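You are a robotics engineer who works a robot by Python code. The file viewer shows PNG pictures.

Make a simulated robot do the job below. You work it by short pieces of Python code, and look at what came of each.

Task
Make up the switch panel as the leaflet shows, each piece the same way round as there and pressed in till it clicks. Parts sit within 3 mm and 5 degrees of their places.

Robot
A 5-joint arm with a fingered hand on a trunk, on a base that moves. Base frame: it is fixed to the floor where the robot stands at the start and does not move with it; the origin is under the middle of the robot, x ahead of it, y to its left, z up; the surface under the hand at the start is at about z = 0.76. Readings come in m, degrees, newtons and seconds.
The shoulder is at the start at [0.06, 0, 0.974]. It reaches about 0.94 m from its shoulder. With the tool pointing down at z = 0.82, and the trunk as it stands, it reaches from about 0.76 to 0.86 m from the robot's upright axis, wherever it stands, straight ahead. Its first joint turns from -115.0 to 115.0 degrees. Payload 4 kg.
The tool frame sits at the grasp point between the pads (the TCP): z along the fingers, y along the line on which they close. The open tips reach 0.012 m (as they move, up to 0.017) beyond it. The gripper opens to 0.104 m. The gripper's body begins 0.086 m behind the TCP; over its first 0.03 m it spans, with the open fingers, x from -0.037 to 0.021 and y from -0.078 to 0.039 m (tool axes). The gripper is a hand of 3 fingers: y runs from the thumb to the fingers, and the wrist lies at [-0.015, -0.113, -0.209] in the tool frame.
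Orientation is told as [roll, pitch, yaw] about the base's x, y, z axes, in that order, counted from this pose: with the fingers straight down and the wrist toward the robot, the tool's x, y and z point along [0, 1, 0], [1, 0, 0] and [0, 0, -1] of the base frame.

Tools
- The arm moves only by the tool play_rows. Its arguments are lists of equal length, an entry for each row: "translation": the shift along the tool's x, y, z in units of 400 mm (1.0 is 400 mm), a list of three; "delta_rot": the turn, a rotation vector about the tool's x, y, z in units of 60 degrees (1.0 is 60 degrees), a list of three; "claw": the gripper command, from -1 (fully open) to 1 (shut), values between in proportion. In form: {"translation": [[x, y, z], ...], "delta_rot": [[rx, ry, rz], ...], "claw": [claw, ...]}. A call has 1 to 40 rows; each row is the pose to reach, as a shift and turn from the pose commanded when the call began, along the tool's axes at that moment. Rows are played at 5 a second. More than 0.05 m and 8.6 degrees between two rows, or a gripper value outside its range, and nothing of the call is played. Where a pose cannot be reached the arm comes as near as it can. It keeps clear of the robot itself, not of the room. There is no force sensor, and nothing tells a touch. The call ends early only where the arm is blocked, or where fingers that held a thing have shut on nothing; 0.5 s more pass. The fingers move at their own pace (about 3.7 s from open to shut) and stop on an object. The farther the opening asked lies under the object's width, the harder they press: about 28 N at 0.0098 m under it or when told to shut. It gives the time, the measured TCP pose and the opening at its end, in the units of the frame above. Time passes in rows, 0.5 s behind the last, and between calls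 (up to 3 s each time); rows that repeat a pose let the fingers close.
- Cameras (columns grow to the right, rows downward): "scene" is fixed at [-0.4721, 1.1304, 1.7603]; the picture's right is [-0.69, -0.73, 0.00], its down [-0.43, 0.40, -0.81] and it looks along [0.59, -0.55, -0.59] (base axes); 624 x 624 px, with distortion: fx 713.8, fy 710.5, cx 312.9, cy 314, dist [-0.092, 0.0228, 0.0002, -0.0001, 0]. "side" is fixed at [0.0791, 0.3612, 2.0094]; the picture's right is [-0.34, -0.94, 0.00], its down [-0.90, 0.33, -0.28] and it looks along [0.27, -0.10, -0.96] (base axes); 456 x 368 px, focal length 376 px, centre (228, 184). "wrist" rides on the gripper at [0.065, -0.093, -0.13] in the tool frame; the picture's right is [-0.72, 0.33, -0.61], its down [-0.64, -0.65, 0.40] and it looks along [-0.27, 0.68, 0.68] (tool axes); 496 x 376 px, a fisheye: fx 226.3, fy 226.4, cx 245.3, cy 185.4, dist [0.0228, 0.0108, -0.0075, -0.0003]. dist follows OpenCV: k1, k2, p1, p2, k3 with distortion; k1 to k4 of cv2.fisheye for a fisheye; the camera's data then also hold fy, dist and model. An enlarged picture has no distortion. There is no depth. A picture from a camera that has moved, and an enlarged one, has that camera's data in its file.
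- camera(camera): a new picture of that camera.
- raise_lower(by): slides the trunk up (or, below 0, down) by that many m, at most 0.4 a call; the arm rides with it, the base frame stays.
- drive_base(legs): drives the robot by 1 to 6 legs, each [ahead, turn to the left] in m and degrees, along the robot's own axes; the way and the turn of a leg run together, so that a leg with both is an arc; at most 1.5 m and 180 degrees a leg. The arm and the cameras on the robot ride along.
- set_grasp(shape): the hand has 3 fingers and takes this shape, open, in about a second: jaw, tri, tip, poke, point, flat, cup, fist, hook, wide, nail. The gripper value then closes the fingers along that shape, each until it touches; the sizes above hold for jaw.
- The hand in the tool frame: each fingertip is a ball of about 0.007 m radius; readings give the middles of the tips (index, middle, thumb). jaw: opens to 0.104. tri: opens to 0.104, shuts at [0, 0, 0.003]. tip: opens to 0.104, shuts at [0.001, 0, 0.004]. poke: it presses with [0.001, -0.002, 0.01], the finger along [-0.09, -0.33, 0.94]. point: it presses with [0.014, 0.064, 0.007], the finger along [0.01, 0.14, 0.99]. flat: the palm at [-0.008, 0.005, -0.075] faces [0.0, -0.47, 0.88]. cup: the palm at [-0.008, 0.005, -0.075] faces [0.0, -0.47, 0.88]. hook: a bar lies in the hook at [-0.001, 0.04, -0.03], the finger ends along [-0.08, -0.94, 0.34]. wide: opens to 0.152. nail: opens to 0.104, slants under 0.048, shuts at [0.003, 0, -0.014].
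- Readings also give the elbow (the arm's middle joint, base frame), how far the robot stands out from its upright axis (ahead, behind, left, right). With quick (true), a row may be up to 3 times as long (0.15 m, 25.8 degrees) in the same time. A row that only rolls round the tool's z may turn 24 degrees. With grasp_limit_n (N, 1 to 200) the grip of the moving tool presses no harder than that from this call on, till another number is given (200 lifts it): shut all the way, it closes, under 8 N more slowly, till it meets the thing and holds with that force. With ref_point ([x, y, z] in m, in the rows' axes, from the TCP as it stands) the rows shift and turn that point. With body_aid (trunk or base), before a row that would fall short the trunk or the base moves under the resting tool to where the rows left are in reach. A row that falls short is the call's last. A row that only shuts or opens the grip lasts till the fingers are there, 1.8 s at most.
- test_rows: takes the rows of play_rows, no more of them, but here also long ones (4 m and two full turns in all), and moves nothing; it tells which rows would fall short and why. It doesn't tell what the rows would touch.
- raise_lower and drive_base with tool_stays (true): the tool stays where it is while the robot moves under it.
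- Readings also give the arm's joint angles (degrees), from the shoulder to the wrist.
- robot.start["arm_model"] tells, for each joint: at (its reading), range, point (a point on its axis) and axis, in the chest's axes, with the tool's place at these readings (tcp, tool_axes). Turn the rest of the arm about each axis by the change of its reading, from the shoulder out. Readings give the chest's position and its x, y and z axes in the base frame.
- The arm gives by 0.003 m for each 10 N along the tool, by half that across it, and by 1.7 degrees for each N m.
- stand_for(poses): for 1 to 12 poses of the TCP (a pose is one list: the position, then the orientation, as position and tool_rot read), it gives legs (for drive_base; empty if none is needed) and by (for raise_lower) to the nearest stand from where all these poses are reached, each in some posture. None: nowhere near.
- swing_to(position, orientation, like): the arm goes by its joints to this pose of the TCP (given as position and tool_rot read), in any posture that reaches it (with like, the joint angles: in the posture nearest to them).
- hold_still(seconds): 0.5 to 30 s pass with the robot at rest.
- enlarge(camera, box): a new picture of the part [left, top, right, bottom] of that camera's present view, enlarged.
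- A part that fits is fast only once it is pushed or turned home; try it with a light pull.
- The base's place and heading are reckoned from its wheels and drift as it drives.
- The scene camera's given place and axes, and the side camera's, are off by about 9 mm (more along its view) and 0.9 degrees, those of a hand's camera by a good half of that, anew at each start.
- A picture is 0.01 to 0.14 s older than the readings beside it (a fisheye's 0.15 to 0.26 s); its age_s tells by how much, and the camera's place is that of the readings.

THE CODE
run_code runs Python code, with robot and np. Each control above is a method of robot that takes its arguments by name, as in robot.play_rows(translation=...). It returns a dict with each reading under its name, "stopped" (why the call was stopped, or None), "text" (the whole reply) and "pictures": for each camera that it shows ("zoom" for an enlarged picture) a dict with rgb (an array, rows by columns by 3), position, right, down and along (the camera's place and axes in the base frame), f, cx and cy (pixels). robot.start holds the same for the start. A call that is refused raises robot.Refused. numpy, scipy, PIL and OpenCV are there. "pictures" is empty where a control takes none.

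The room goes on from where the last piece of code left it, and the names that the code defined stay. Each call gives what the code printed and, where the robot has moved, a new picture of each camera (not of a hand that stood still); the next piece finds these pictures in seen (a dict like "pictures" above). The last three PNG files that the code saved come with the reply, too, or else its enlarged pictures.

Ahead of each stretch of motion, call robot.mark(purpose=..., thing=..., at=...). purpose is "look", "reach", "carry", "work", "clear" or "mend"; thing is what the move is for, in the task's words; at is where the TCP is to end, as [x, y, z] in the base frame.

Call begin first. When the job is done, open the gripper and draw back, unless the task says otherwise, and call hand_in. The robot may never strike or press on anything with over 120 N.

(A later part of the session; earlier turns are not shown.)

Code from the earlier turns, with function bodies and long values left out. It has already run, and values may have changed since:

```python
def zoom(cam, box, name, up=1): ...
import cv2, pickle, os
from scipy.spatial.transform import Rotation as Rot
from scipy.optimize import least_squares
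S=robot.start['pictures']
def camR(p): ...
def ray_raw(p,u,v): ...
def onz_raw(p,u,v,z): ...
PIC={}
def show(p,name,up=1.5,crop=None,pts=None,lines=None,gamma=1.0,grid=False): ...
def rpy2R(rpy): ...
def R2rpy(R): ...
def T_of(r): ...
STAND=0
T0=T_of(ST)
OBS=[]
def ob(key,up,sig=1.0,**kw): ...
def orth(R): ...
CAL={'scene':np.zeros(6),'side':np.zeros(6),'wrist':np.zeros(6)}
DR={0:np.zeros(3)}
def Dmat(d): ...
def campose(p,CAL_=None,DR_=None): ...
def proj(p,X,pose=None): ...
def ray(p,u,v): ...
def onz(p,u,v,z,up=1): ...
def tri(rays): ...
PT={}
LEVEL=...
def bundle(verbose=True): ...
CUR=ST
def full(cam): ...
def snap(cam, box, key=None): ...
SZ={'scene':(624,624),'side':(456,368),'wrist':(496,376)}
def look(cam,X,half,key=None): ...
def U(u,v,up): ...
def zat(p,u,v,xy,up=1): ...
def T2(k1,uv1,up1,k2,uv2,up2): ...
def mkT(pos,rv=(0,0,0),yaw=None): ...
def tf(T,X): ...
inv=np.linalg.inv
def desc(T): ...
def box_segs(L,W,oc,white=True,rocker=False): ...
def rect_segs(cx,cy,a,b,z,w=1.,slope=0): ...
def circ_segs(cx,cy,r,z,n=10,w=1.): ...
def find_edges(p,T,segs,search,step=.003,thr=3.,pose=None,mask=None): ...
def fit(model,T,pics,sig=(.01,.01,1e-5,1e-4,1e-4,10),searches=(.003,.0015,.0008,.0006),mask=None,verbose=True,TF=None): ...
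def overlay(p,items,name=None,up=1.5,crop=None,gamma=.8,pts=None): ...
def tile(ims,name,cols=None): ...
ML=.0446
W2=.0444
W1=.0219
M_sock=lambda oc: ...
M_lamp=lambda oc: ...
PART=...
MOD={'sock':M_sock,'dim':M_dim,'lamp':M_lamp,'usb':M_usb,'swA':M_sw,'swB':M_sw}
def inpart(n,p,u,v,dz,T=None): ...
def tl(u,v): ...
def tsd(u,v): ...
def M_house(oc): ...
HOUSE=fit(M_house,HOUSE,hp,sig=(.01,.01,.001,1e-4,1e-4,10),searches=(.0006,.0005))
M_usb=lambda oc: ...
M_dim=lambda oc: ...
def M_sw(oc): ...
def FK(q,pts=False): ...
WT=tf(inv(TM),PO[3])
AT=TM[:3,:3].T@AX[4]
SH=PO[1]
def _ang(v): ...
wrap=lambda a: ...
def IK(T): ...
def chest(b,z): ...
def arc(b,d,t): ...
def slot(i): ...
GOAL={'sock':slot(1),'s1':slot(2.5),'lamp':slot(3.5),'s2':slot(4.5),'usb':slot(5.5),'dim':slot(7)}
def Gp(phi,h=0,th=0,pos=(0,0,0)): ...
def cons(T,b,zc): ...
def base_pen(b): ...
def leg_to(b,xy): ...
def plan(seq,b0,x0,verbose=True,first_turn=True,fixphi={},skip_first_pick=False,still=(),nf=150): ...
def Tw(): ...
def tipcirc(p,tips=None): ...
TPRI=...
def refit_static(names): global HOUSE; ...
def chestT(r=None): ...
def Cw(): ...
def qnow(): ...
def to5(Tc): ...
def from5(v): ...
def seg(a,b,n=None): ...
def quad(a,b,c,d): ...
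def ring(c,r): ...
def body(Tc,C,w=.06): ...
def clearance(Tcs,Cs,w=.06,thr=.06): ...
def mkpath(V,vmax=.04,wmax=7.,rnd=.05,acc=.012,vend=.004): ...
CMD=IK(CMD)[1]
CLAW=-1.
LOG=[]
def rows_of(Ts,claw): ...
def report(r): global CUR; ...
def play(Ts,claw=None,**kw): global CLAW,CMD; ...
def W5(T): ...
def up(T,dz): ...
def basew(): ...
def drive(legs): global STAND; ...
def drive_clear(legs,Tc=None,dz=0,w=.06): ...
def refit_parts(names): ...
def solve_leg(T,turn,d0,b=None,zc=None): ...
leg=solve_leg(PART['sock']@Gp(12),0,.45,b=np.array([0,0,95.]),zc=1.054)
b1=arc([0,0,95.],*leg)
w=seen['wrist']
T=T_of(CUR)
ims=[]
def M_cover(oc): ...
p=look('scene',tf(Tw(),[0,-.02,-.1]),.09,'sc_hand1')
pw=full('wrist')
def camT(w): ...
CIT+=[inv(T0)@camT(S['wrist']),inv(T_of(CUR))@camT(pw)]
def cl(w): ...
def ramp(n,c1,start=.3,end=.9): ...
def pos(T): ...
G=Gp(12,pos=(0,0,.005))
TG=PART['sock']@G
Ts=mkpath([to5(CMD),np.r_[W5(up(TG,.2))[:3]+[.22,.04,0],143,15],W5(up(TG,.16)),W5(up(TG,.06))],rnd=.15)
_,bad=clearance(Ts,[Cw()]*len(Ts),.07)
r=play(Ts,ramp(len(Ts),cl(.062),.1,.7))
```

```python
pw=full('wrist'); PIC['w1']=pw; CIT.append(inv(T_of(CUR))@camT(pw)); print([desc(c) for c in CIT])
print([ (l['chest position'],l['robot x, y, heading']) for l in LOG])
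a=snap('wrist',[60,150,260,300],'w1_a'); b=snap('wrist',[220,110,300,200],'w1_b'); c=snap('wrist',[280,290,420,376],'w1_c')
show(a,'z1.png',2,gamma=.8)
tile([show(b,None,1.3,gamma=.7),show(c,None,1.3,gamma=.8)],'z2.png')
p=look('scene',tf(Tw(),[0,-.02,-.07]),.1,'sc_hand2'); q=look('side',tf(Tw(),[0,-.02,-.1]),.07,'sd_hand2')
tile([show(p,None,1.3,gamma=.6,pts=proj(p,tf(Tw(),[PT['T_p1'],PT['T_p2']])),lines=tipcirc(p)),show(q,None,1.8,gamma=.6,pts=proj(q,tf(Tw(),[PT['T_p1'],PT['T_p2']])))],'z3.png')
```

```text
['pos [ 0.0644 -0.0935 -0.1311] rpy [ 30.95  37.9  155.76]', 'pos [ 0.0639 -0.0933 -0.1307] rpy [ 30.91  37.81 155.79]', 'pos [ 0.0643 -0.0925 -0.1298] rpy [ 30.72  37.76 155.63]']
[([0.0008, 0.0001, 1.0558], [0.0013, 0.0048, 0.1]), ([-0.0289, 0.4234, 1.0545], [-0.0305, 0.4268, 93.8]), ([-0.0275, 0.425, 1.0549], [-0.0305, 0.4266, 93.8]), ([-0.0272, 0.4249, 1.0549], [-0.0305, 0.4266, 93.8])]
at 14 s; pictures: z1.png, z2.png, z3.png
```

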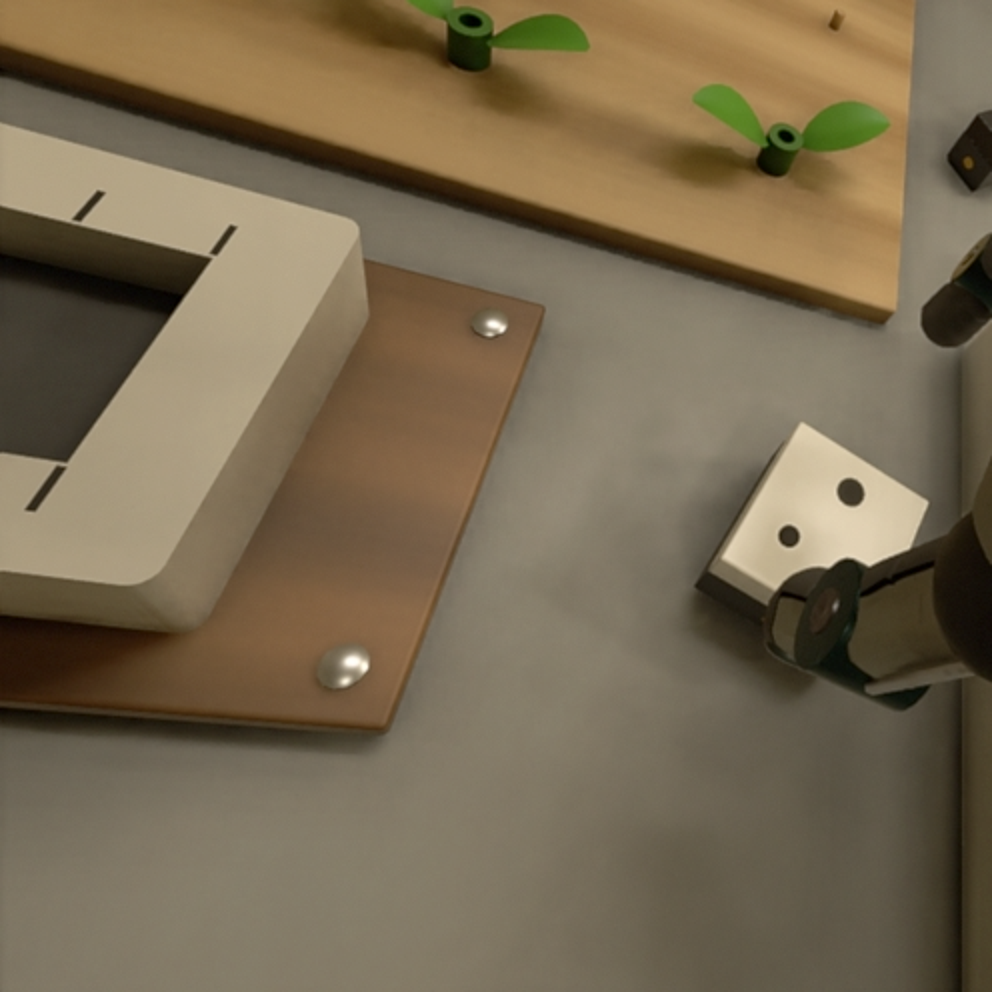

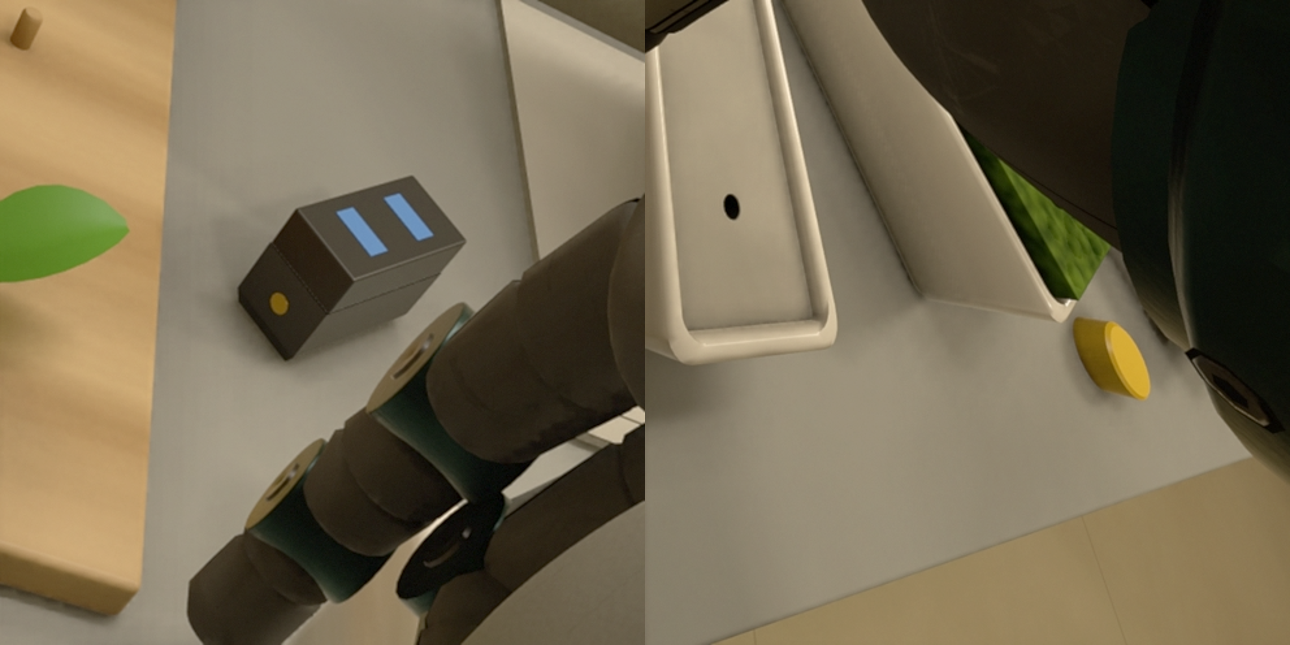

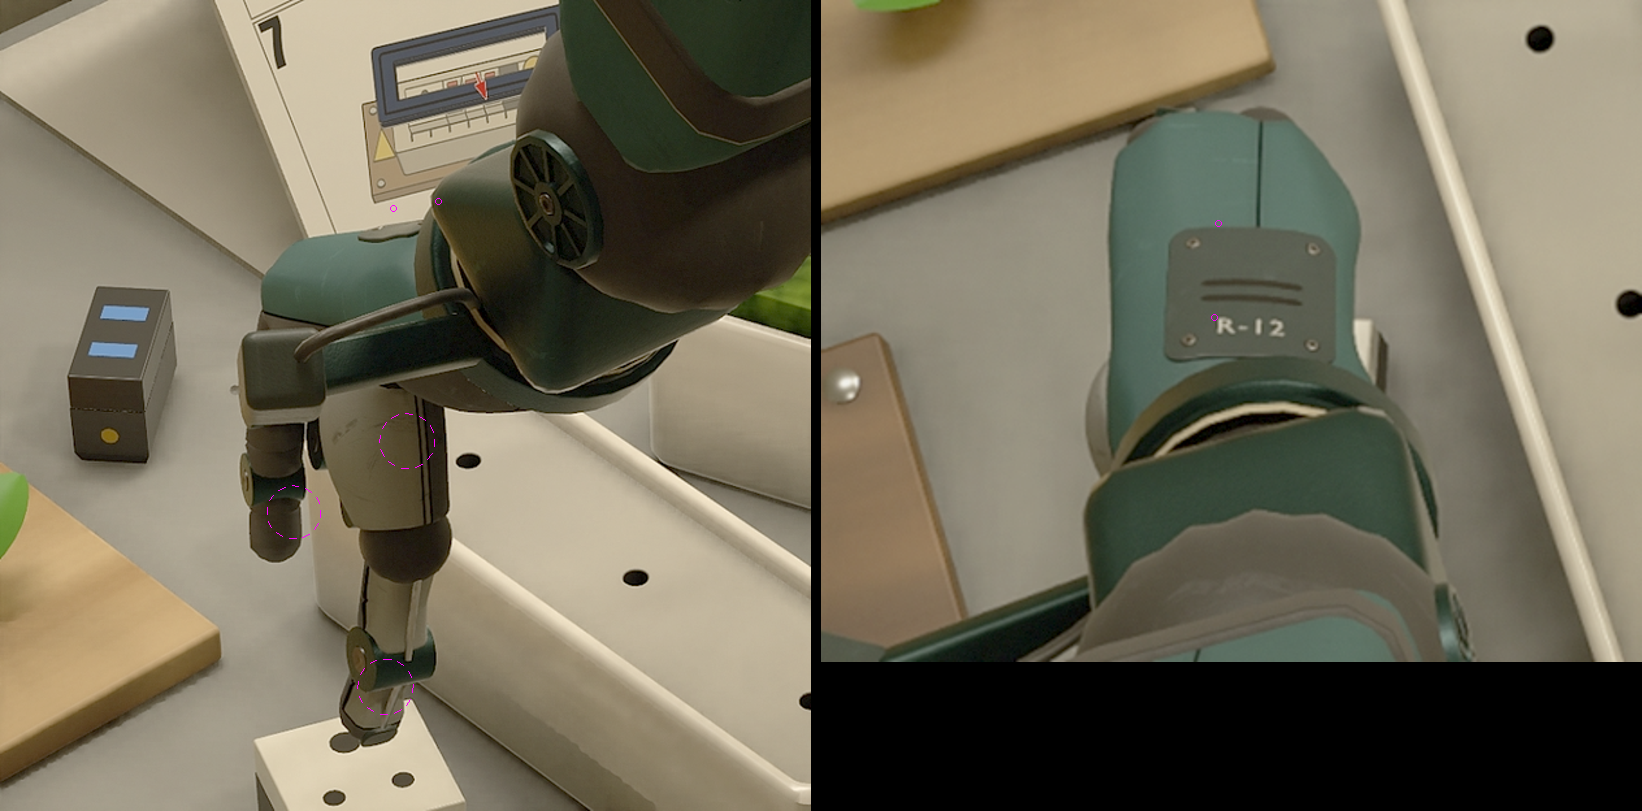

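```python
def avgT(Ts):
    T=np.eye(4); T[:3,:3]=orth(np.mean([t[:3,:3] for t in Ts],0)); T[:3,3]=np.mean([t[:3,3] for t in Ts],0); return T
XC=avgT(CIT)
POSE={}
for k,p in PIC.items():
    p['pid']=0 if p['stand']==0 else (2 if np.allclose(p['T'],T_of(CUR)) else 1)
    if p['pid'] not in POSE: POSE[p['pid']]=dict(T=avgT([p['T'],p['T']@CIT[p['pid']]@inv(XC)]),stand=p['stand'])
PID=2; PE={i:np.zeros(6) for i in POSE}
def toolw(pid,DR_=None,PE_=None):
    e=(PE_ or PE)[pid]; return Dmat((DR_ or DR)[POSE[pid]['stand']])@POSE[pid]['T']@mkT(e[:3],e[3:])
def Tw(): return toolw(PID)
def campose(p,CAL_=None,DR_=None,PE_=None):
    c=(CAL_ or CAL)[p['cam']]
    if p['cam']=='wrist': T=toolw(p['pid'],DR_,PE_)@XC
    else:
        if '_T' not in p: p['_T']=camT(p)
        T=p['_T']
    T=T@mkT(c[:3],c[3:]); return T[:3,3],T[:3,:3]
def full(cam,key=None):
    p=dict(robot.camera(camera=cam)['pictures'][cam],cam=cam,pid=PID,stand=STAND)
    if key: PIC[key]=p
    return p
def snap(cam, box, key=None):
    r = robot.enlarge(camera=cam, box=[int(round(b)) for b in box])
    p = dict(r['pictures']['zoom'],cam=cam,box=box,pid=PID,stand=STAND)
    if key: PIC[key]=p
    return p
def look(cam,X,half,key=None):
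    p=dict(PIC[cam+'0'],pid=PID)
    u,v=proj(p,X)[0]; o,_=campose(p); h=half*p['f']/np.linalg.norm(np.array(X)-o)
    W,H=SZ[cam]; hx=h*(W/H if cam=='side' else 1)
    return snap(cam,[max(0,u-hx),max(0,v-h),min(W,u+hx),min(H,v+h)],key)
def tipcirc(p,tips=None):
    X=tf(toolw(p['pid']),tips if tips is not None else [t for t in CUR['fingertips'] if t[2]>-.03]); o,R=campose(p); L=[]
    for x in X:
        d=(x-o)/np.linalg.norm(x-o); a=np.cross(d,[0,0,1.]); a/=np.linalg.norm(a); b=np.cross(d,a)
        q=proj(p,[x+.007*(a*np.cos(t)+b*np.sin(t)) for t in np.linspace(0,2*np.pi,25)])
        L+=[(q[i],q[i+1],(255,0,255)) for i in range(0,24,2)]
    return L
def bundle(verbose=True):
    names=sorted({o[1] for o in OBS})
    names=[n for n in names if sum(o[1]==n for o in OBS)>1 or n in TPRI]
    obs=[o for o in OBS if o[1] in names]
    for n in names:
        if n in PT: continue
        if n in TPRI: PT[n]=TPRI[n][0].copy()
        else:
            rs=[]
            for k,m,u,v,s in obs:
                if m==n:
                    o,d=ray(PIC[k],u,v); Ti=inv(toolw(PIC[k]['pid'])) if n.startswith('T_') else np.eye(4); rs.append((tf(Ti,o),Ti[:3,:3]@d))
            PT[n]=tri(rs)
    cams=['scene','side','wrist']
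    pids=sorted({PIC[o[0]]['pid'] for o in obs if (PIC[o[0]]['cam']=='wrist')!=(o[1].startswith('T_'))})
    stands=sorted({POSE[i]['stand'] for i in pids}-{0})
    x0=np.concatenate([CAL[c] for c in cams]+[DR[s] for s in stands]+[PE[i] for i in pids]+[PT[n] for n in names])
    keys=sorted({o[0] for o in obs}); by={k:[o for o in obs if o[0]==k] for k in keys}
    def unpack(x):
        C={c:x[6*i:6*i+6] for i,c in enumerate(cams)}; D=dict(DR); E=dict(PE); j=18
        for s in stands: D[s]=x[j:j+3]; j+=3
        for s in pids: E[s]=x[j:j+6]; j+=6
        return C,D,E,{n:x[j+3*i:j+3*i+3] for i,n in enumerate(names)}
    def res(x,det=False):
        C,D,E,P=unpack(x); r=[]; dd=[]
        for k in keys:
            p=PIC[k]; T=toolw(p['pid'],D,E)
            X=np.array([tf(T,P[o[1]]) if o[1].startswith('T_') else P[o[1]] for o in by[k]])
            e=proj(p,X,campose(p,C,D,E))-np.array([o[2:4] for o in by[k]])
            r.append((e/np.array([o[4]*.6 for o in by[k]])[:,None]).ravel())
            if det: dd+= [(k,o[1],ee) for o,ee in zip(by[k],e)]
        if det: return dd
        for c in cams: r.append(C[c]/((.55 if c=='wrist' else 1)*np.array([.005,.005,.009,.009,.009,.009])))
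        for s in stands: r.append(D[s]/.05)
        for s in pids: r.append(E[s]/np.array([.0005]*3+[.0015]*3))
        for n in names:
            if n in TPRI: r.append((P[n]-TPRI[n][0])/TPRI[n][1])
        for g in LEVEL:
            z=np.array([P[n][2] for n in g if n in P]); r.append((z-z.mean())/.0003)
        r.append([(P['tFL'][2]-.76)/.005])
        return np.concatenate(r)
    sol=least_squares(res,x0,x_scale=1e-3,max_nfev=15); sol=least_squares(res,sol.x,loss='soft_l1',f_scale=2,x_scale=1e-3,max_nfev=15)
    C,D,E,P=unpack(sol.x); CAL.update(C); DR.update(D); PT.update(P); PE.update(E)
    if verbose:
        for c in cams: print(c,C[c][:3]*1e3,np.degrees(C[c][3:]))
        for s in stands: print('stand',s,D[s][:2]*1e3,np.degrees(D[s][2]))
        for s in pids: print('pose',s,E[s][:3]*1e3,np.degrees(E[s][3:]))
        dd=res(sol.x,True); print('rms',np.sqrt(np.mean([e@e/2 for _,_,e in dd])))
        for k,n,e in dd:
            if np.hypot(*e)>1.5: print('  ',k,n,e.round(1))
ob('w1_a',2,oBR=(211,258),oFR=(67,462),wbR=(897,312),soE=(850.5,492),soL=(789,536),so1=(801,422),so2=(929,502)); ob('w1_a',2,sig=2,scBR=(490,323),scFR=(343,666))
ob('w1_b',1.3,usb1=(409,217),usb2=(362,232))
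ob('w1_c',1.3,pl3=(732-644,207)); ob('w1_c',1.3,sig=2,knob=(1130-644,360)); ob('sd_s',2,pl3=(579,725)); LEVEL[-2].append('pl3')
ob('sd_hand2',1.8,T_p1=(1192-821,243),T_p2=(1188-821,340),T_p3=(1312-821,345),T_p4=(1313-821,249),pl1=(1540-821,39))
ft=np.array(CUR['fingertips']); TPRI['T_index2']=(ft[0]+[0,.001,0],.0007); TPRI['T_thumb2']=(ft[2]+[0,-.001,-.0007],.0007)
ob('sc_hand2',1.3,sig=1.5,T_index2=(275.5,535),T_thumb2=(367,712)); ob('sc_hand2',1.3,sig=2,T_led=(234,389),T_p1=(381,229)); ob('sc_hand2',1.3,pl1=(468,461),pl2=(636,578))
ob('w1_a',2,sig=1.5,T_index2=(947,321))
PT['T_p3']=np.array([-.019,-.025,-.133]); PT['T_p4']=np.array([-.019,0,-.116]); PT['T_led']=np.array([.065,-.093,-.13])
bundle(); print({k:PT[k] for k in PT if k.startswith('T_') or k in('tFL','oBL','oBR','soE')}); refit_parts(['sock','dim','lamp','usb','swA','swB']); print(desc(HOUSE)); print(Tw()[:3,3],R2rpy(Tw()[:3,:3]))
overlay(PIC['w1_a'],[(M_house,HOUSE),(M_sock,PART['sock'])],'z1.png',2)
```

```text
scene [-0.171  -1.9404  2.0607] [-0.6057  0.052  -0.1458]
side [-0.6452 -4.1561  0.5018] [-0.0282  0.1705 -0.4532]
wrist [2.5817 1.8853 5.3503] [-0.0304  0.1775 -0.4365]
stand 1 [-2.1899  4.0324] 0.253255979339359
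pose 0 [ 0.0146 -0.0497  0.3209] [0.0673 0.0305 0.0046]
pose 1 [0.0365 0.0544 0.0198] [-0.0031  0.0017  0.0083]
pose 2 [ 0.0353  0.0544 -0.3396] [-0.0824 -0.0631 -0.0277]
rms 1.939066807795579
   sc_hand0b T_p1 [-1.5  0.8]
   sc_hand2 T_p1 [-0.2 -2.8]
   sd_hand0 T_p3 [27.4 19.7]
   sd_hand2 T_p3 [-1.7 -1.9]
   sd_s so3 [-1.5 -0.5]
   w0_t T_thumb0 [-0.7 -2.1]
{'T_index0': array([0.0059, 0.0591, 0.0028]), 'T_thumb0': array([-0.0003, -0.0599,  0.0021]), 'oBL': array([0.4449, 0.7955, 0.8087]), 'oBR': array([0.4439, 0.6149, 0.8089]), 'soE': array([0.4301, 0.4638, 0.7912]), 'tFL': array([0.2321, 0.9644, 0.7582]), 'T_middle0': array([-0.0113,  0.0592,  0.0036]), 'T_p1': array([ 0.0031,  0.0005, -0.1155]), 'T_p2': array([ 0.0032, -0.0246, -0.1335]), 'T_p3': array([-0.0209, -0.0233, -0.1347]), 'T_p4': array([-0.0213,  0.001 , -0.1159]), 'T_led': array([ 0.075 , -0.0957, -0.1371]), 'T_index2': array([-0.0002,  0.0386,  0.005 ]), 'T_thumb2': array([ 0.0018, -0.0409,  0.003 ])}
sock pos [0.4191 0.4678 0.791 ] rpy [ -0.    -0.   -20.97]
dim pos [ 0.6206 -0.2745  0.791 ] rpy [  0.    -0.   -81.61]
lamp pos [ 0.5405 -0.2794  0.791 ] rpy [-0.    0.   52.46]
usb pos [0.6174 0.3967 0.791 ] rpy [ -0.    -0.   -48.33]
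swA pos [0.3526 0.0936 0.791 ] rpy [  -0.     -0.   -178.49]
swB pos [ 0.7146 -0.2436  0.791 ] rpy [ -0.     0.   117.66]
pos [0.4218 0.7069 0.8092] rpy [ 0.    0.   -0.14]
[0.4157 0.4776 0.8553] [ 12.1437   0.1744 -20.5162]
at 14 s; pictures: z1.png
```

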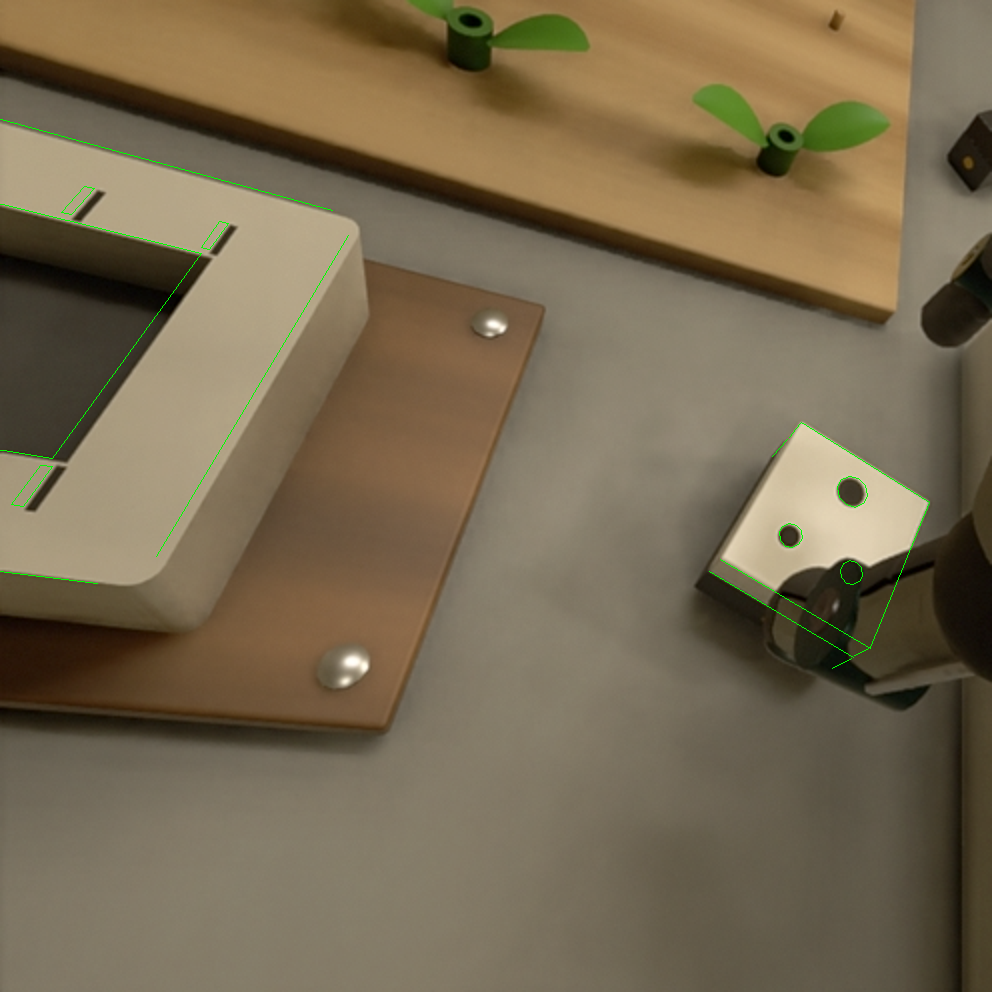

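```python
OBS[:]=[(o[0],'T_p4')+o[2:] if o[:2]==('sd_hand0','T_p3') else o for o in OBS if o[:2] not in[('sc_hand2','T_p1'),('sd_s','so3')]]
bundle()
def refit_static(names=None):
    global HOUSE
    c=np.array([PT[k] for k in['oBL','oFL','oBR','oFR']]); v=c[0]+c[1]-c[2]-c[3]
    HOUSE=mkT(c.mean(0),yaw=np.degrees(np.arctan2(v[1],v[0]))-90)
    HOUSE=fit(M_house,HOUSE,[PIC['h_sc'],PIC['h_sd']],sig=(.01,.01,.01,1e-4,1e-4,10),searches=(.0006,.0005))
    GOAL.update({'sock':slot(1),'s1':slot(2.5),'lamp':slot(3.5),'s2':slot(4.5),'usb':slot(5.5),'dim':slot(7),'cover':HOUSE@mkT([0,0,.010]),'knob':slot(7)@mkT([0,0,.016])})
print({k:PT[k] for k in PT if k.startswith('T_') or k in('tFL','oBL','oBR','soE')}); refit_parts(['sock','dim','lamp','usb','swA','swB']); print(desc(HOUSE)); print(Tw()[:3,3],R2rpy(Tw()[:3,:3]))
print('housing by wrist'); fit(M_house,HOUSE,[PIC['w1_a']],searches=(.001,.0005))
print('socket by wrist'); fit(M_sock,PART['sock'],[PIC['w1_a']],searches=(.001,.0005))
overlay(PIC['w1_a'],[(M_house,HOUSE),(M_sock,PART['sock'])],'z1.png',2)
```

```text
scene [ 0.0412 -1.4193  3.3733] [-0.581   0.0434 -0.1423]
side [-1.1318 -4.5611  1.142 ] [-0.0389  0.1938 -0.4766]
wrist [2.5004 2.0149 5.2527] [-0.0063  0.1997 -0.4485]
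stand 1 [-1.8316  3.689 ] 0.26801014626361863
pose 0 [ 0.0126 -0.0534  0.4006] [0.0305 0.0483 0.0048]
pose 1 [ 0.0392  0.0757 -0.0083] [0.0021 0.0001 0.0002]
pose 2 [ 0.0264  0.0655 -0.3938] [-0.0491 -0.0832 -0.0177]
rms 0.37809763992388684
   w0_t T_thumb0 [-0.5 -3.4]
{'T_index0': array([0.0059, 0.0591, 0.0028]), 'T_thumb0': array([-0.0002, -0.0599,  0.002 ]), 'oBL': array([0.4449, 0.7951, 0.8089]), 'oBR': array([0.4439, 0.6146, 0.8091]), 'soE': array([0.4302, 0.4636, 0.7914]), 'tFL': array([0.232 , 0.9638, 0.7586]), 'T_middle0': array([-0.0113,  0.0593,  0.0036]), 'T_p1': array([ 0.0034,  0.0004, -0.1157]), 'T_p2': array([ 0.0033, -0.0246, -0.1336]), 'T_p3': array([-0.0216, -0.024 , -0.1333]), 'T_p4': array([-0.0213,  0.0008, -0.1155]), 'T_led': array([ 0.0746, -0.0952, -0.1368]), 'T_index2': array([-0.0002,  0.0386,  0.005 ]), 'T_thumb2': array([ 0.0018, -0.0409,  0.0031])}
  fit [(409, 337), (431, 395)] move [-0.02  0.39  0.33] [0.   0.   0.11] sd [0.04 0.03 0.05] [0.   0.   0.03]
sock pos [0.4191 0.4676 0.7912] rpy [ -0.    -0.   -20.98]
dim pos [ 0.6208 -0.2743  0.7912] rpy [  0.    -0.   -81.59]
lamp pos [ 0.5407 -0.2792  0.7912] rpy [-0.   -0.   52.48]
usb pos [0.6173 0.3965 0.7912] rpy [ -0.    -0.   -48.29]
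swA pos [0.3528 0.0936 0.7912] rpy [  -0.    -0.  -178.6]
swB pos [ 0.7147 -0.2434  0.7912] rpy [ -0.    -0.   117.68]
pos [0.4217 0.7052 0.8093] rpy [ 0.    0.   -0.11]
[0.4159 0.4774 0.8554] [ 12.1235   0.2091 -20.5042]
housing by wrist
  fit [(91, 78)] move [-0.4  -0.38 -0.  ] [ 0.    0.   -0.02] sd [0.21 0.06 0.01] [0.   0.   0.14]
socket by wrist
  fit [(73, 54)] move [ 0.16  0.37 -0.  ] [-0.   -0.    0.23] sd [0.12 0.16 0.01] [0.   0.   0.48]
at 14 s; pictures: z1.png
```

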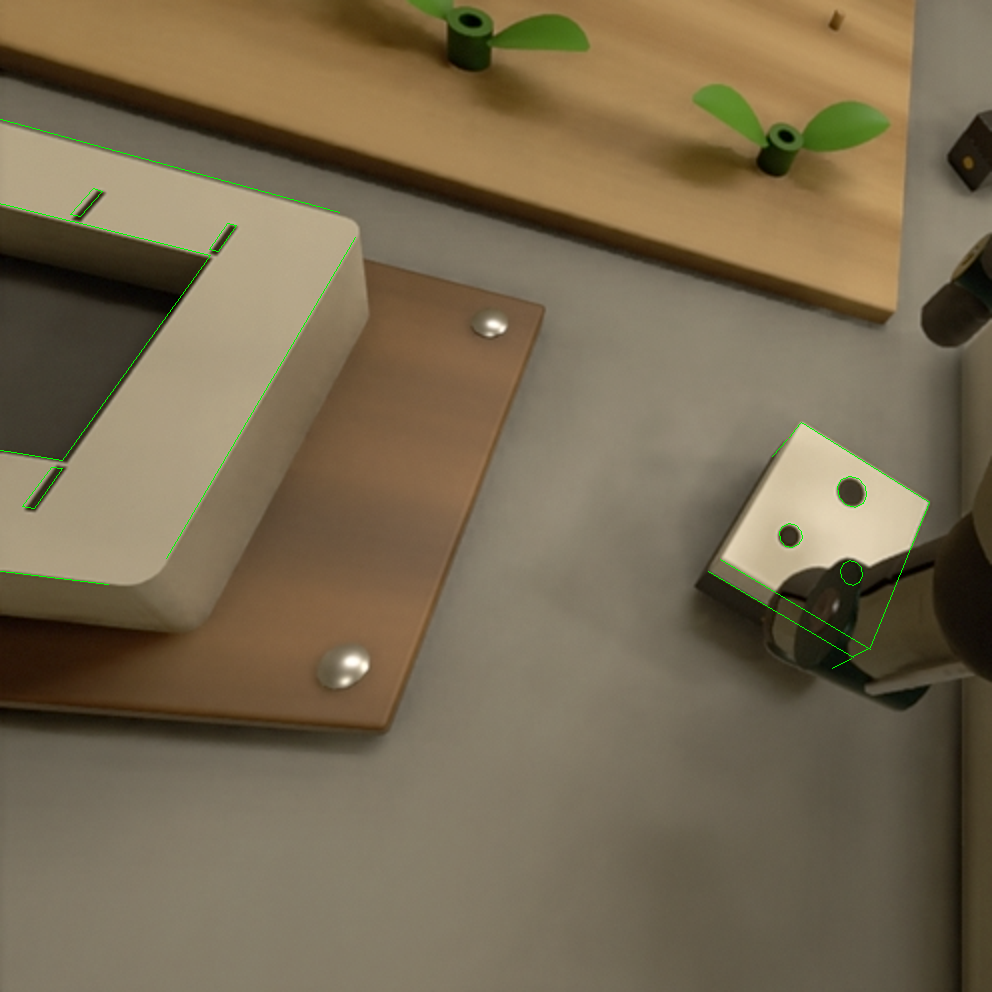

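```python
def anchor():
    global CE
    CE=Tw()@inv(CMD)
def Cw(): return CE
def report(r,moved_base=False):
    global CUR,PID
    CUR=r; LOG.append({k:v for k,v in r.items() if k!='pictures'})
    w=robot.camera(camera='wrist')['pictures']['wrist']; T=T_of(r); CIT.append(inv(T)@camT(w))
    PID+=1; POSE[PID]=dict(T=avgT([T,camT(w)@inv(XC)]),stand=STAND,Tr=T,Tc=camT(w)@inv(XC),cmd=CMD.copy()); PE[PID]=np.zeros(6)
    if moved_base: anchor()
    E=inv(CE@CMD)@Tw()
    print('t',r['time_s'],'stopped',r['stopped'],'world',Tw()[:3,3],R2rpy(Tw()[:3,:3]).round(1),'w',r['gripper_width'],'q',qnow(),'meas-cmd mm',(Tw()[:3,:3]@E[:3,3]*1e3).round(1),'deg',np.degrees(Rot.from_matrix(E[:3,:3]).as_rotvec()).round(1),'chest z',r['chest position'][2],'tips',r['fingertips'][0],r['fingertips'][2])
def drive(legs):
    global STAND
    r=robot.drive_base(legs=[[float(a),float(b)] for a,b in legs]); STAND+=1; DR[STAND]=DR[STAND-1].copy(); report(r,True); print('base',basew(),r['robot x, y, heading'])
    if r['stopped']: print(r['text']); raise RuntimeError('stopped')
    return r
anchor(); print(basew(),desc(CE))
PP=np.array([.0005,-.001,.0038])
def grasp(phi,h=0,depth=.004,th=0):
    G=Gp(phi,h,th); G[:3,3]=np.array([0,0,-depth])-G[:3,:3]@PP; return G
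def best_phi(T,h,phi0,depth=.004,th=0):
    def f(p):
        Tc=inv(CE)@T@grasp(p[0],h,depth,th); W=tf(Tc,WT)-SH; a=Tc[:3,:3]@AT; return (a[1]*W[0]-a[0]*W[1])/np.hypot(W[0],W[1])*100
    return least_squares(f,[phi0]).x[0]
phi=best_phi(PART['sock'],0,12); G=grasp(phi); TG=PART['sock']@G; print(phi,IK(inv(CE)@TG)[::2])
Ts=mkpath([to5(CMD),W5(up(TG,.035)),W5(TG)],vmax=.02,rnd=.02,vend=.003); print(len(Ts))
_,bad=clearance(Ts,[CE]*len(Ts),.062); assert not bad
robot.mark(purpose='reach',thing='socket module',at=pos(TG))
play(Ts+[Ts[-1]]*2,[CLAW]*(len(Ts)+1)+[1]);
```

```text
[-0.032   0.4294 94.0998] pos [-0.032   0.4294  1.0555] rpy [ 0.17  0.04 94.1 ]
11.494306788420744 (array([100.1861,  30.8935, 134.5395, -24.0887,  18.7809]), np.float64(0.0))
6
  clear {'planter': (0.004, 'finger')} q [ 99.16  20.02 134.54 -24.09  18.79   0.33] [100.19  30.89 136.29 -14.93  19.62   0.34] 
t 17.7 stopped None world [0.4195 0.4664 0.7905] [ 11.8  -0.1 -21.1] w 0.0349 q [100.1  31.  134.6 -24.3  19.1] meas-cmd mm [-0.   0.3 -0.3] deg [-0.1  0.3  0.1] chest z 1.0549 tips [-0.0013, 0.0251, 0.0039] [0.0002, -0.0274, 0.0031]
at 18 s; pictures: scene, wrist, side
```

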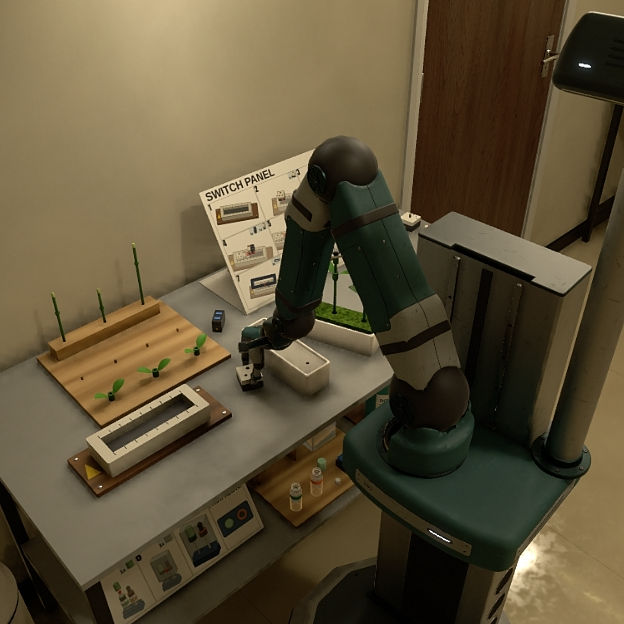

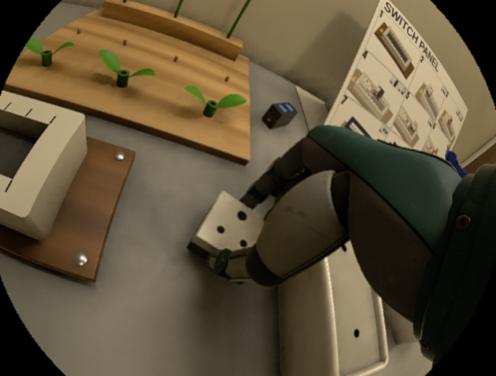

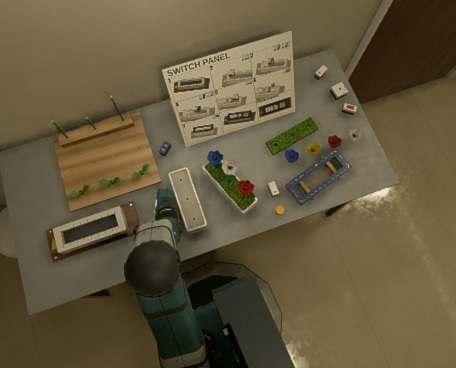

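```python
def hand_mask(extra=0):
    T=Tw(); ft=np.array(CUR['fingertips']); i,t=ft[0],ft[2]
    caps=[(t,t+[.002,-.012,-.02],.010),(t+[.002,-.012,-.02],[.004,-.045,-.055],.012),([.004,-.045,-.055],[.004,-.03,-.10],.019),(i,i+[0,.015,-.012],.009),(i+[0,.015,-.012],[.005,.053,-.04],.011),([.005,.053,-.04],[.008,.028,-.085],.012),
          ([-.005,-.071,-.153],[-.003,.015,-.098],.032),([.065,-.097,-.137],[0,-.08,-.16],.012)]
    if ft[1][2]>-.02: caps+=[(ft[1],ft[1]+[0,.015,-.012],.009),(ft[1]+[0,.015,-.012],[-.014,.056,-.04],.011)]
    else: caps+=[(ft[1],[-.012,.04,-.045],.011)]
    C=np.vstack([np.c_[tf(T,seg(a,b,6)),np.full(6,r+extra)] for a,b,r in caps])
    def m(o,X):
        d=X-o; L=np.linalg.norm(d); d/=L; s=(C[:,:3]-o)@d; dist=np.linalg.norm(C[:,:3]-o-s[:,None]*d,axis=1)
        return bool(((dist<C[:,3])&(s<L+.002)&(s>.03)).any())
    return m
def views(X,half=.05,cams=('wrist','scene','side')): return [look(c,X,half) for c in cams]
def sheet(pics,items,name='z1.png',tips=False,size=620,gamma=.7):
    ims=[]
    for p in pics:
        H,W=p['rgb'].shape[:2]; po=campose(p); L=tipcirc(p) if tips else []
        for it in items:
            model,T=it[:2]; col=it[2] if len(it)>2 else (0,255,0)
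            for A,B,w in model(tf(inv(T),po[0])):
                X=tf(T,[A,B])
                if ((X-po[0])@po[1][:,2]).min()<.01: continue
                q=proj(p,X,po); L.append((q[0],q[1],col))
        ims.append(show(p,None,size/H,crop=[(W-H)/2,0,(W+H)/2,H],lines=L,gamma=gamma))
    tile(ims,name)
pics=views(PART['sock'][:3,3],.05,('wrist','scene'))
Tp=fit(M_sock,PART['sock'],pics,sig=(.003,.003,.001,3,3,3),mask=hand_mask()); print(desc(Tp))
sheet(pics,[(M_sock,Tp)],tips=True,size=800)
print(CUR['text'])
```

```text
fit [(42, 18), (80, 72)] move [ 0.86 -0.6  -0.23] [ 0.21 -0.46 -1.64] sd [0.31 0.1  0.32] [0.31 0.26 0.19]
pos [0.4197 0.4667 0.791 ] rpy [  0.22  -0.45 -22.62]
time_s: 17.7
position: [0.4229, 0.4606, 0.7898]
tool_rot: [11.9, -0.1, -21.5]
gripper_width: 0.0349
shape: tip
fingertips: [[-0.0013, 0.0251, 0.0039], [-0.0089, -0.0038, -0.0525], [0.0002, -0.0274, 0.0031]]
joint angles: [100.1, 31.0, 0.0, 134.6, 0.0, -24.3, 19.1]
elbow: [0.1732, 0.4564, 1.3247]
joints allow a turn about the tool's z of: [0.0, 0.0]
trunk travel left (down, up): [-0.568, 0.422]
robot x, y, heading: [-0.0305, 0.4266, 93.8]
stands out: [0.286, 0.286, 0.326, 0.5]
chest position: [-0.0273, 0.4249, 1.0549]
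chest axes: [[-0.0654, 0.9979, 0.0], [-0.9979, -0.0654, 0.0001], [0.0001, 0.0, 1.0]]
at 18 s; pictures: z1.png
```

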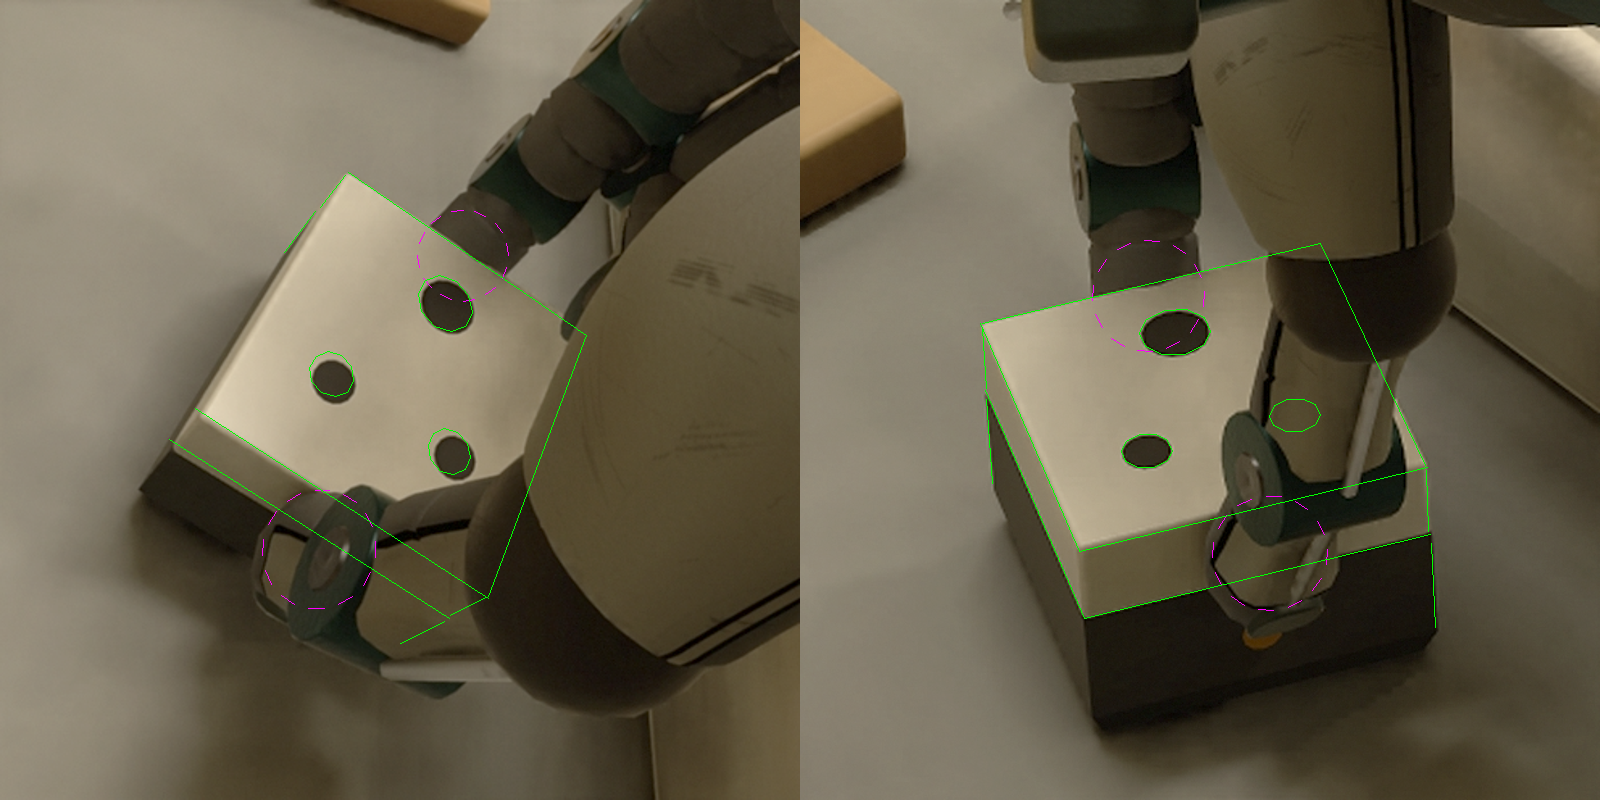

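```python
def world_model(items,F):
    Fi=inv(F)
    def m(oc):
        ow=tf(F,oc); s=[]
        for model,T in items:
            s+=[(tf(Fi@T,A),tf(Fi@T,B),w) for A,B,w in model(tf(inv(T),ow))]
        return s
    return m
def coarse(model,T,p,rng=.02,step=.001,yaws=(0,),mask=None):
    po=campose(p); X=[];D=[];Wt=[]
    for A,B,w in model(tf(inv(T),po[0])):
        n=max(1,int(np.linalg.norm(B-A)/.004))
        for t in (np.arange(n)+.5)/n:
            x=A+(B-A)*t
            if mask is None or not mask(po[0],tf(T,x)): X.append(x); D.append((B-A)/np.linalg.norm(B-A)); Wt.append(w)
    X=np.array(X);D=np.array(D);Wt=np.array(Wt)
    q=proj(p,tf(T,X),po); tg=proj(p,tf(T,X+D*.001),po)-q; sc=np.median(np.linalg.norm(tg,axis=1)); tg/=np.linalg.norm(tg,axis=1)[:,None]
    img=cv2.GaussianBlur(p['rgb'].astype(np.float32),(0,0),max(.7,sc*step*500)); gx=cv2.Sobel(img,-1,1,0)/8; gy=cv2.Sobel(img,-1,0,1)/8; H,W=img.shape[:2]; out=[]
    for yw in yaws:
        for dx in np.arange(-rng,rng+1e-9,step):
            for dy in np.arange(-rng,rng+1e-9,step):
                Tc=T@mkT([dx,dy,0],yaw=yw); q=np.round(proj(p,tf(Tc,X),po)).astype(int); ok=(q[:,0]>=0)&(q[:,1]>=0)&(q[:,0]<W)&(q[:,1]<H); q=q[ok]
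                a,b=gx[q[:,1],q[:,0]],gy[q[:,1],q[:,0]]; t=tg[ok]
                gn=np.linalg.norm(-a*t[:,1:]+b*t[:,:1],axis=1); gt=np.linalg.norm(a*t[:,:1]+b*t[:,1:],axis=1)
                out.append(((np.sqrt(np.clip(gn-2*gt,0,40))*Wt[ok]).sum()/Wt.sum(),dx,dy,yw))
    s,dx,dy,yw=max(out); s2=max([o for o in out if np.hypot(o[1]-dx,o[2]-dy)>.004])[0]
    print('  coarse',round(dx*1e3,1),round(dy*1e3,1),yw,'score',round(s,2),'next',round(s2,2)); return T@mkT([dx,dy,0],yaw=yw)
def set_tool(Tn,drift):
    if drift:
        A=Tn@inv(POSE[PID]['T']); yaw=np.arctan2(A[1,0],A[0,0]); d=Tn[:3,3]-Dmat([0,0,yaw])[:3,:3]@POSE[PID]['T'][:3,3]; DR[STAND]=np.array([d[0],d[1],yaw])
    E=inv(Dmat(DR[STAND])@POSE[PID]['T'])@Tn; PE[PID]=np.r_[E[:3,3],Rot.from_matrix(E[:3,:3]).as_rotvec()]
def locate(items,pics,drift=False,mask=None,rng=.02,yaws=(-1,0,1)):
    F=mkT(Tw()[:3,3]); m=world_model(items,F); T=F
    if drift: T=coarse(m,F,pics[0],rng=rng,yaws=yaws,mask=mask)
    T=fit(m,T,pics,sig=(.005,.005,.0004,.08,.08,2) if drift else (.0007,.0007,.0004,.08,.08,.15),searches=(.002,.001,.0006,.0005) if drift else (.0012,.0006,.0005),mask=mask)
    set_tool(F@inv(T)@Tw(),drift); print('  tool',Tw()[:3,3],R2rpy(Tw()[:3,:3]).round(2),'drift',DR[STAND]*[1e3,1e3,57.3])
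def box_mask(boxes):
    "boxes: (T, half sizes, centre)"
    def m(o,X):
        for T,h,c in boxes:
            a=(o-T[:3,3])@T[:3,:3]-c; b=(X-T[:3,3])@T[:3,:3]-c; d=b-a+1e-12
            t1,t2=(-h-a)/d,(h-a)/d; lo,hi=np.minimum(t1,t2).max(),np.maximum(t1,t2).min()
            if lo<hi and lo<1-.003/np.linalg.norm(d): return True
        return False
    return m
def pbox(n,T,g=.001):
    if n=='knob': return (T,np.array([.014,.014,.008])+g,np.array([0,0,-.008]))
    return (T,np.array([ML/2,(W2 if n in('sock','dim') else W1)/2,.016])+g,np.array([0,0,-.016]))
def either(*ms): return lambda o,X: any(m(o,X) for m in ms)
pw=full('wrist'); pa=snap('wrist',[40,100,300,290])
locate([(M_house,HOUSE),(M_usb,PART['usb'])],[pw,pa],mask=hand_mask())
Tp=fit(M_sock,Tp,pics,sig=(.003,.003,.001,3,3,3),mask=hand_mask(),searches=(.001,.0006,.0005)); print(desc(Tp))
HELD=inv(Tw())@Tp; print('in hand',desc(HELD))
TL=up(CE@CMD,.085)
Ts=mkpath([to5(CMD),W5(TL)],vmax=.025,acc=.008)
robot.mark(purpose='carry',thing='socket module',at=pos(GOAL['sock']@inv(HELD)))
play(Ts)
def held(n,cams=('wrist','scene'),sig=(.002,.002,.002,3,3,3),half=.05,searches=(.002,.001,.0006,.0005),mask=None):
    global HELD
    Tp=Tw()@HELD; pics=views(Tp[:3,3]-[0,0,.008],half,cams)
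    Tp=fit(MOD[n],Tp,pics,sig=sig,mask=hand_mask() if mask is None else either(hand_mask(),mask),searches=searches); HELD=inv(Tw())@Tp; print('  part',desc(Tp),'| in hand',desc(HELD)); return Tp,pics
pw=full('wrist'); pa=snap('wrist',[20,130,280,320])
locate([(M_house,HOUSE),(M_usb,PART['usb'])],[pw,pa],mask=hand_mask())
Tp,pics=held('sock'); sheet(pics,[(M_sock,Tp)])
```

```text
fit [(186, 151), (127, 115)] move [-0.14  0.35  1.06] [-0.03 -0.14  0.02] sd [0.16 0.15 0.21] [0.06 0.06 0.05]
  tool [0.4197 0.466  0.7895] [ 11.83   0.04 -21.16] drift [-1.8316  3.689   0.268 ]
  fit [(44, 20), (79, 71)] move [-1.34  0.33  1.21] [-0.21  0.37 -0.14] sd [0.27 0.09 0.28] [0.32 0.26 0.2 ]
pos [0.4186 0.4676 0.7922] rpy [  0.    -0.09 -22.77]
in hand pos [ 0.0015 -0.0016 -0.0025] rpy [168.18   0.45  91.54]
t 19.4 stopped None world [0.4192 0.4657 0.8753] [ 11.8  -0.1 -21.2] w 0.0335 q [100.2  15.9 135.6 -10.1  19. ] meas-cmd mm [-0.4 -0.4 -0.6] deg [-0.1  0.3  0.2] chest z 1.0549 tips [-0.0013, 0.0251, 0.0039] [0.0002, -0.0274, 0.0031]
  fit [(256, 216), (315, 279)] move [0.36 0.51 2.32] [ 0.1  -0.21  0.02] sd [0.18 0.14 0.22] [0.05 0.07 0.04]
  tool [0.4188 0.4652 0.8729] [ 11.65   0.1  -21.22] drift [-1.8316  3.689   0.268 ]
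  fit [(32, 7), (81, 70)] move [-0.97  0.44  2.65] [ 0.16 -0.05  0.74] sd [0.2  0.08 0.2 ] [0.34 0.28 0.2 ]
  part pos [0.417  0.4675 0.8783] rpy [ -0.02  -0.09 -22.09] | in hand pos [ 0.0025 -0.0026 -0.005 ] rpy [168.33   0.36  90.81]
at 19 s; pictures: scene, wrist, side, z1.png
```

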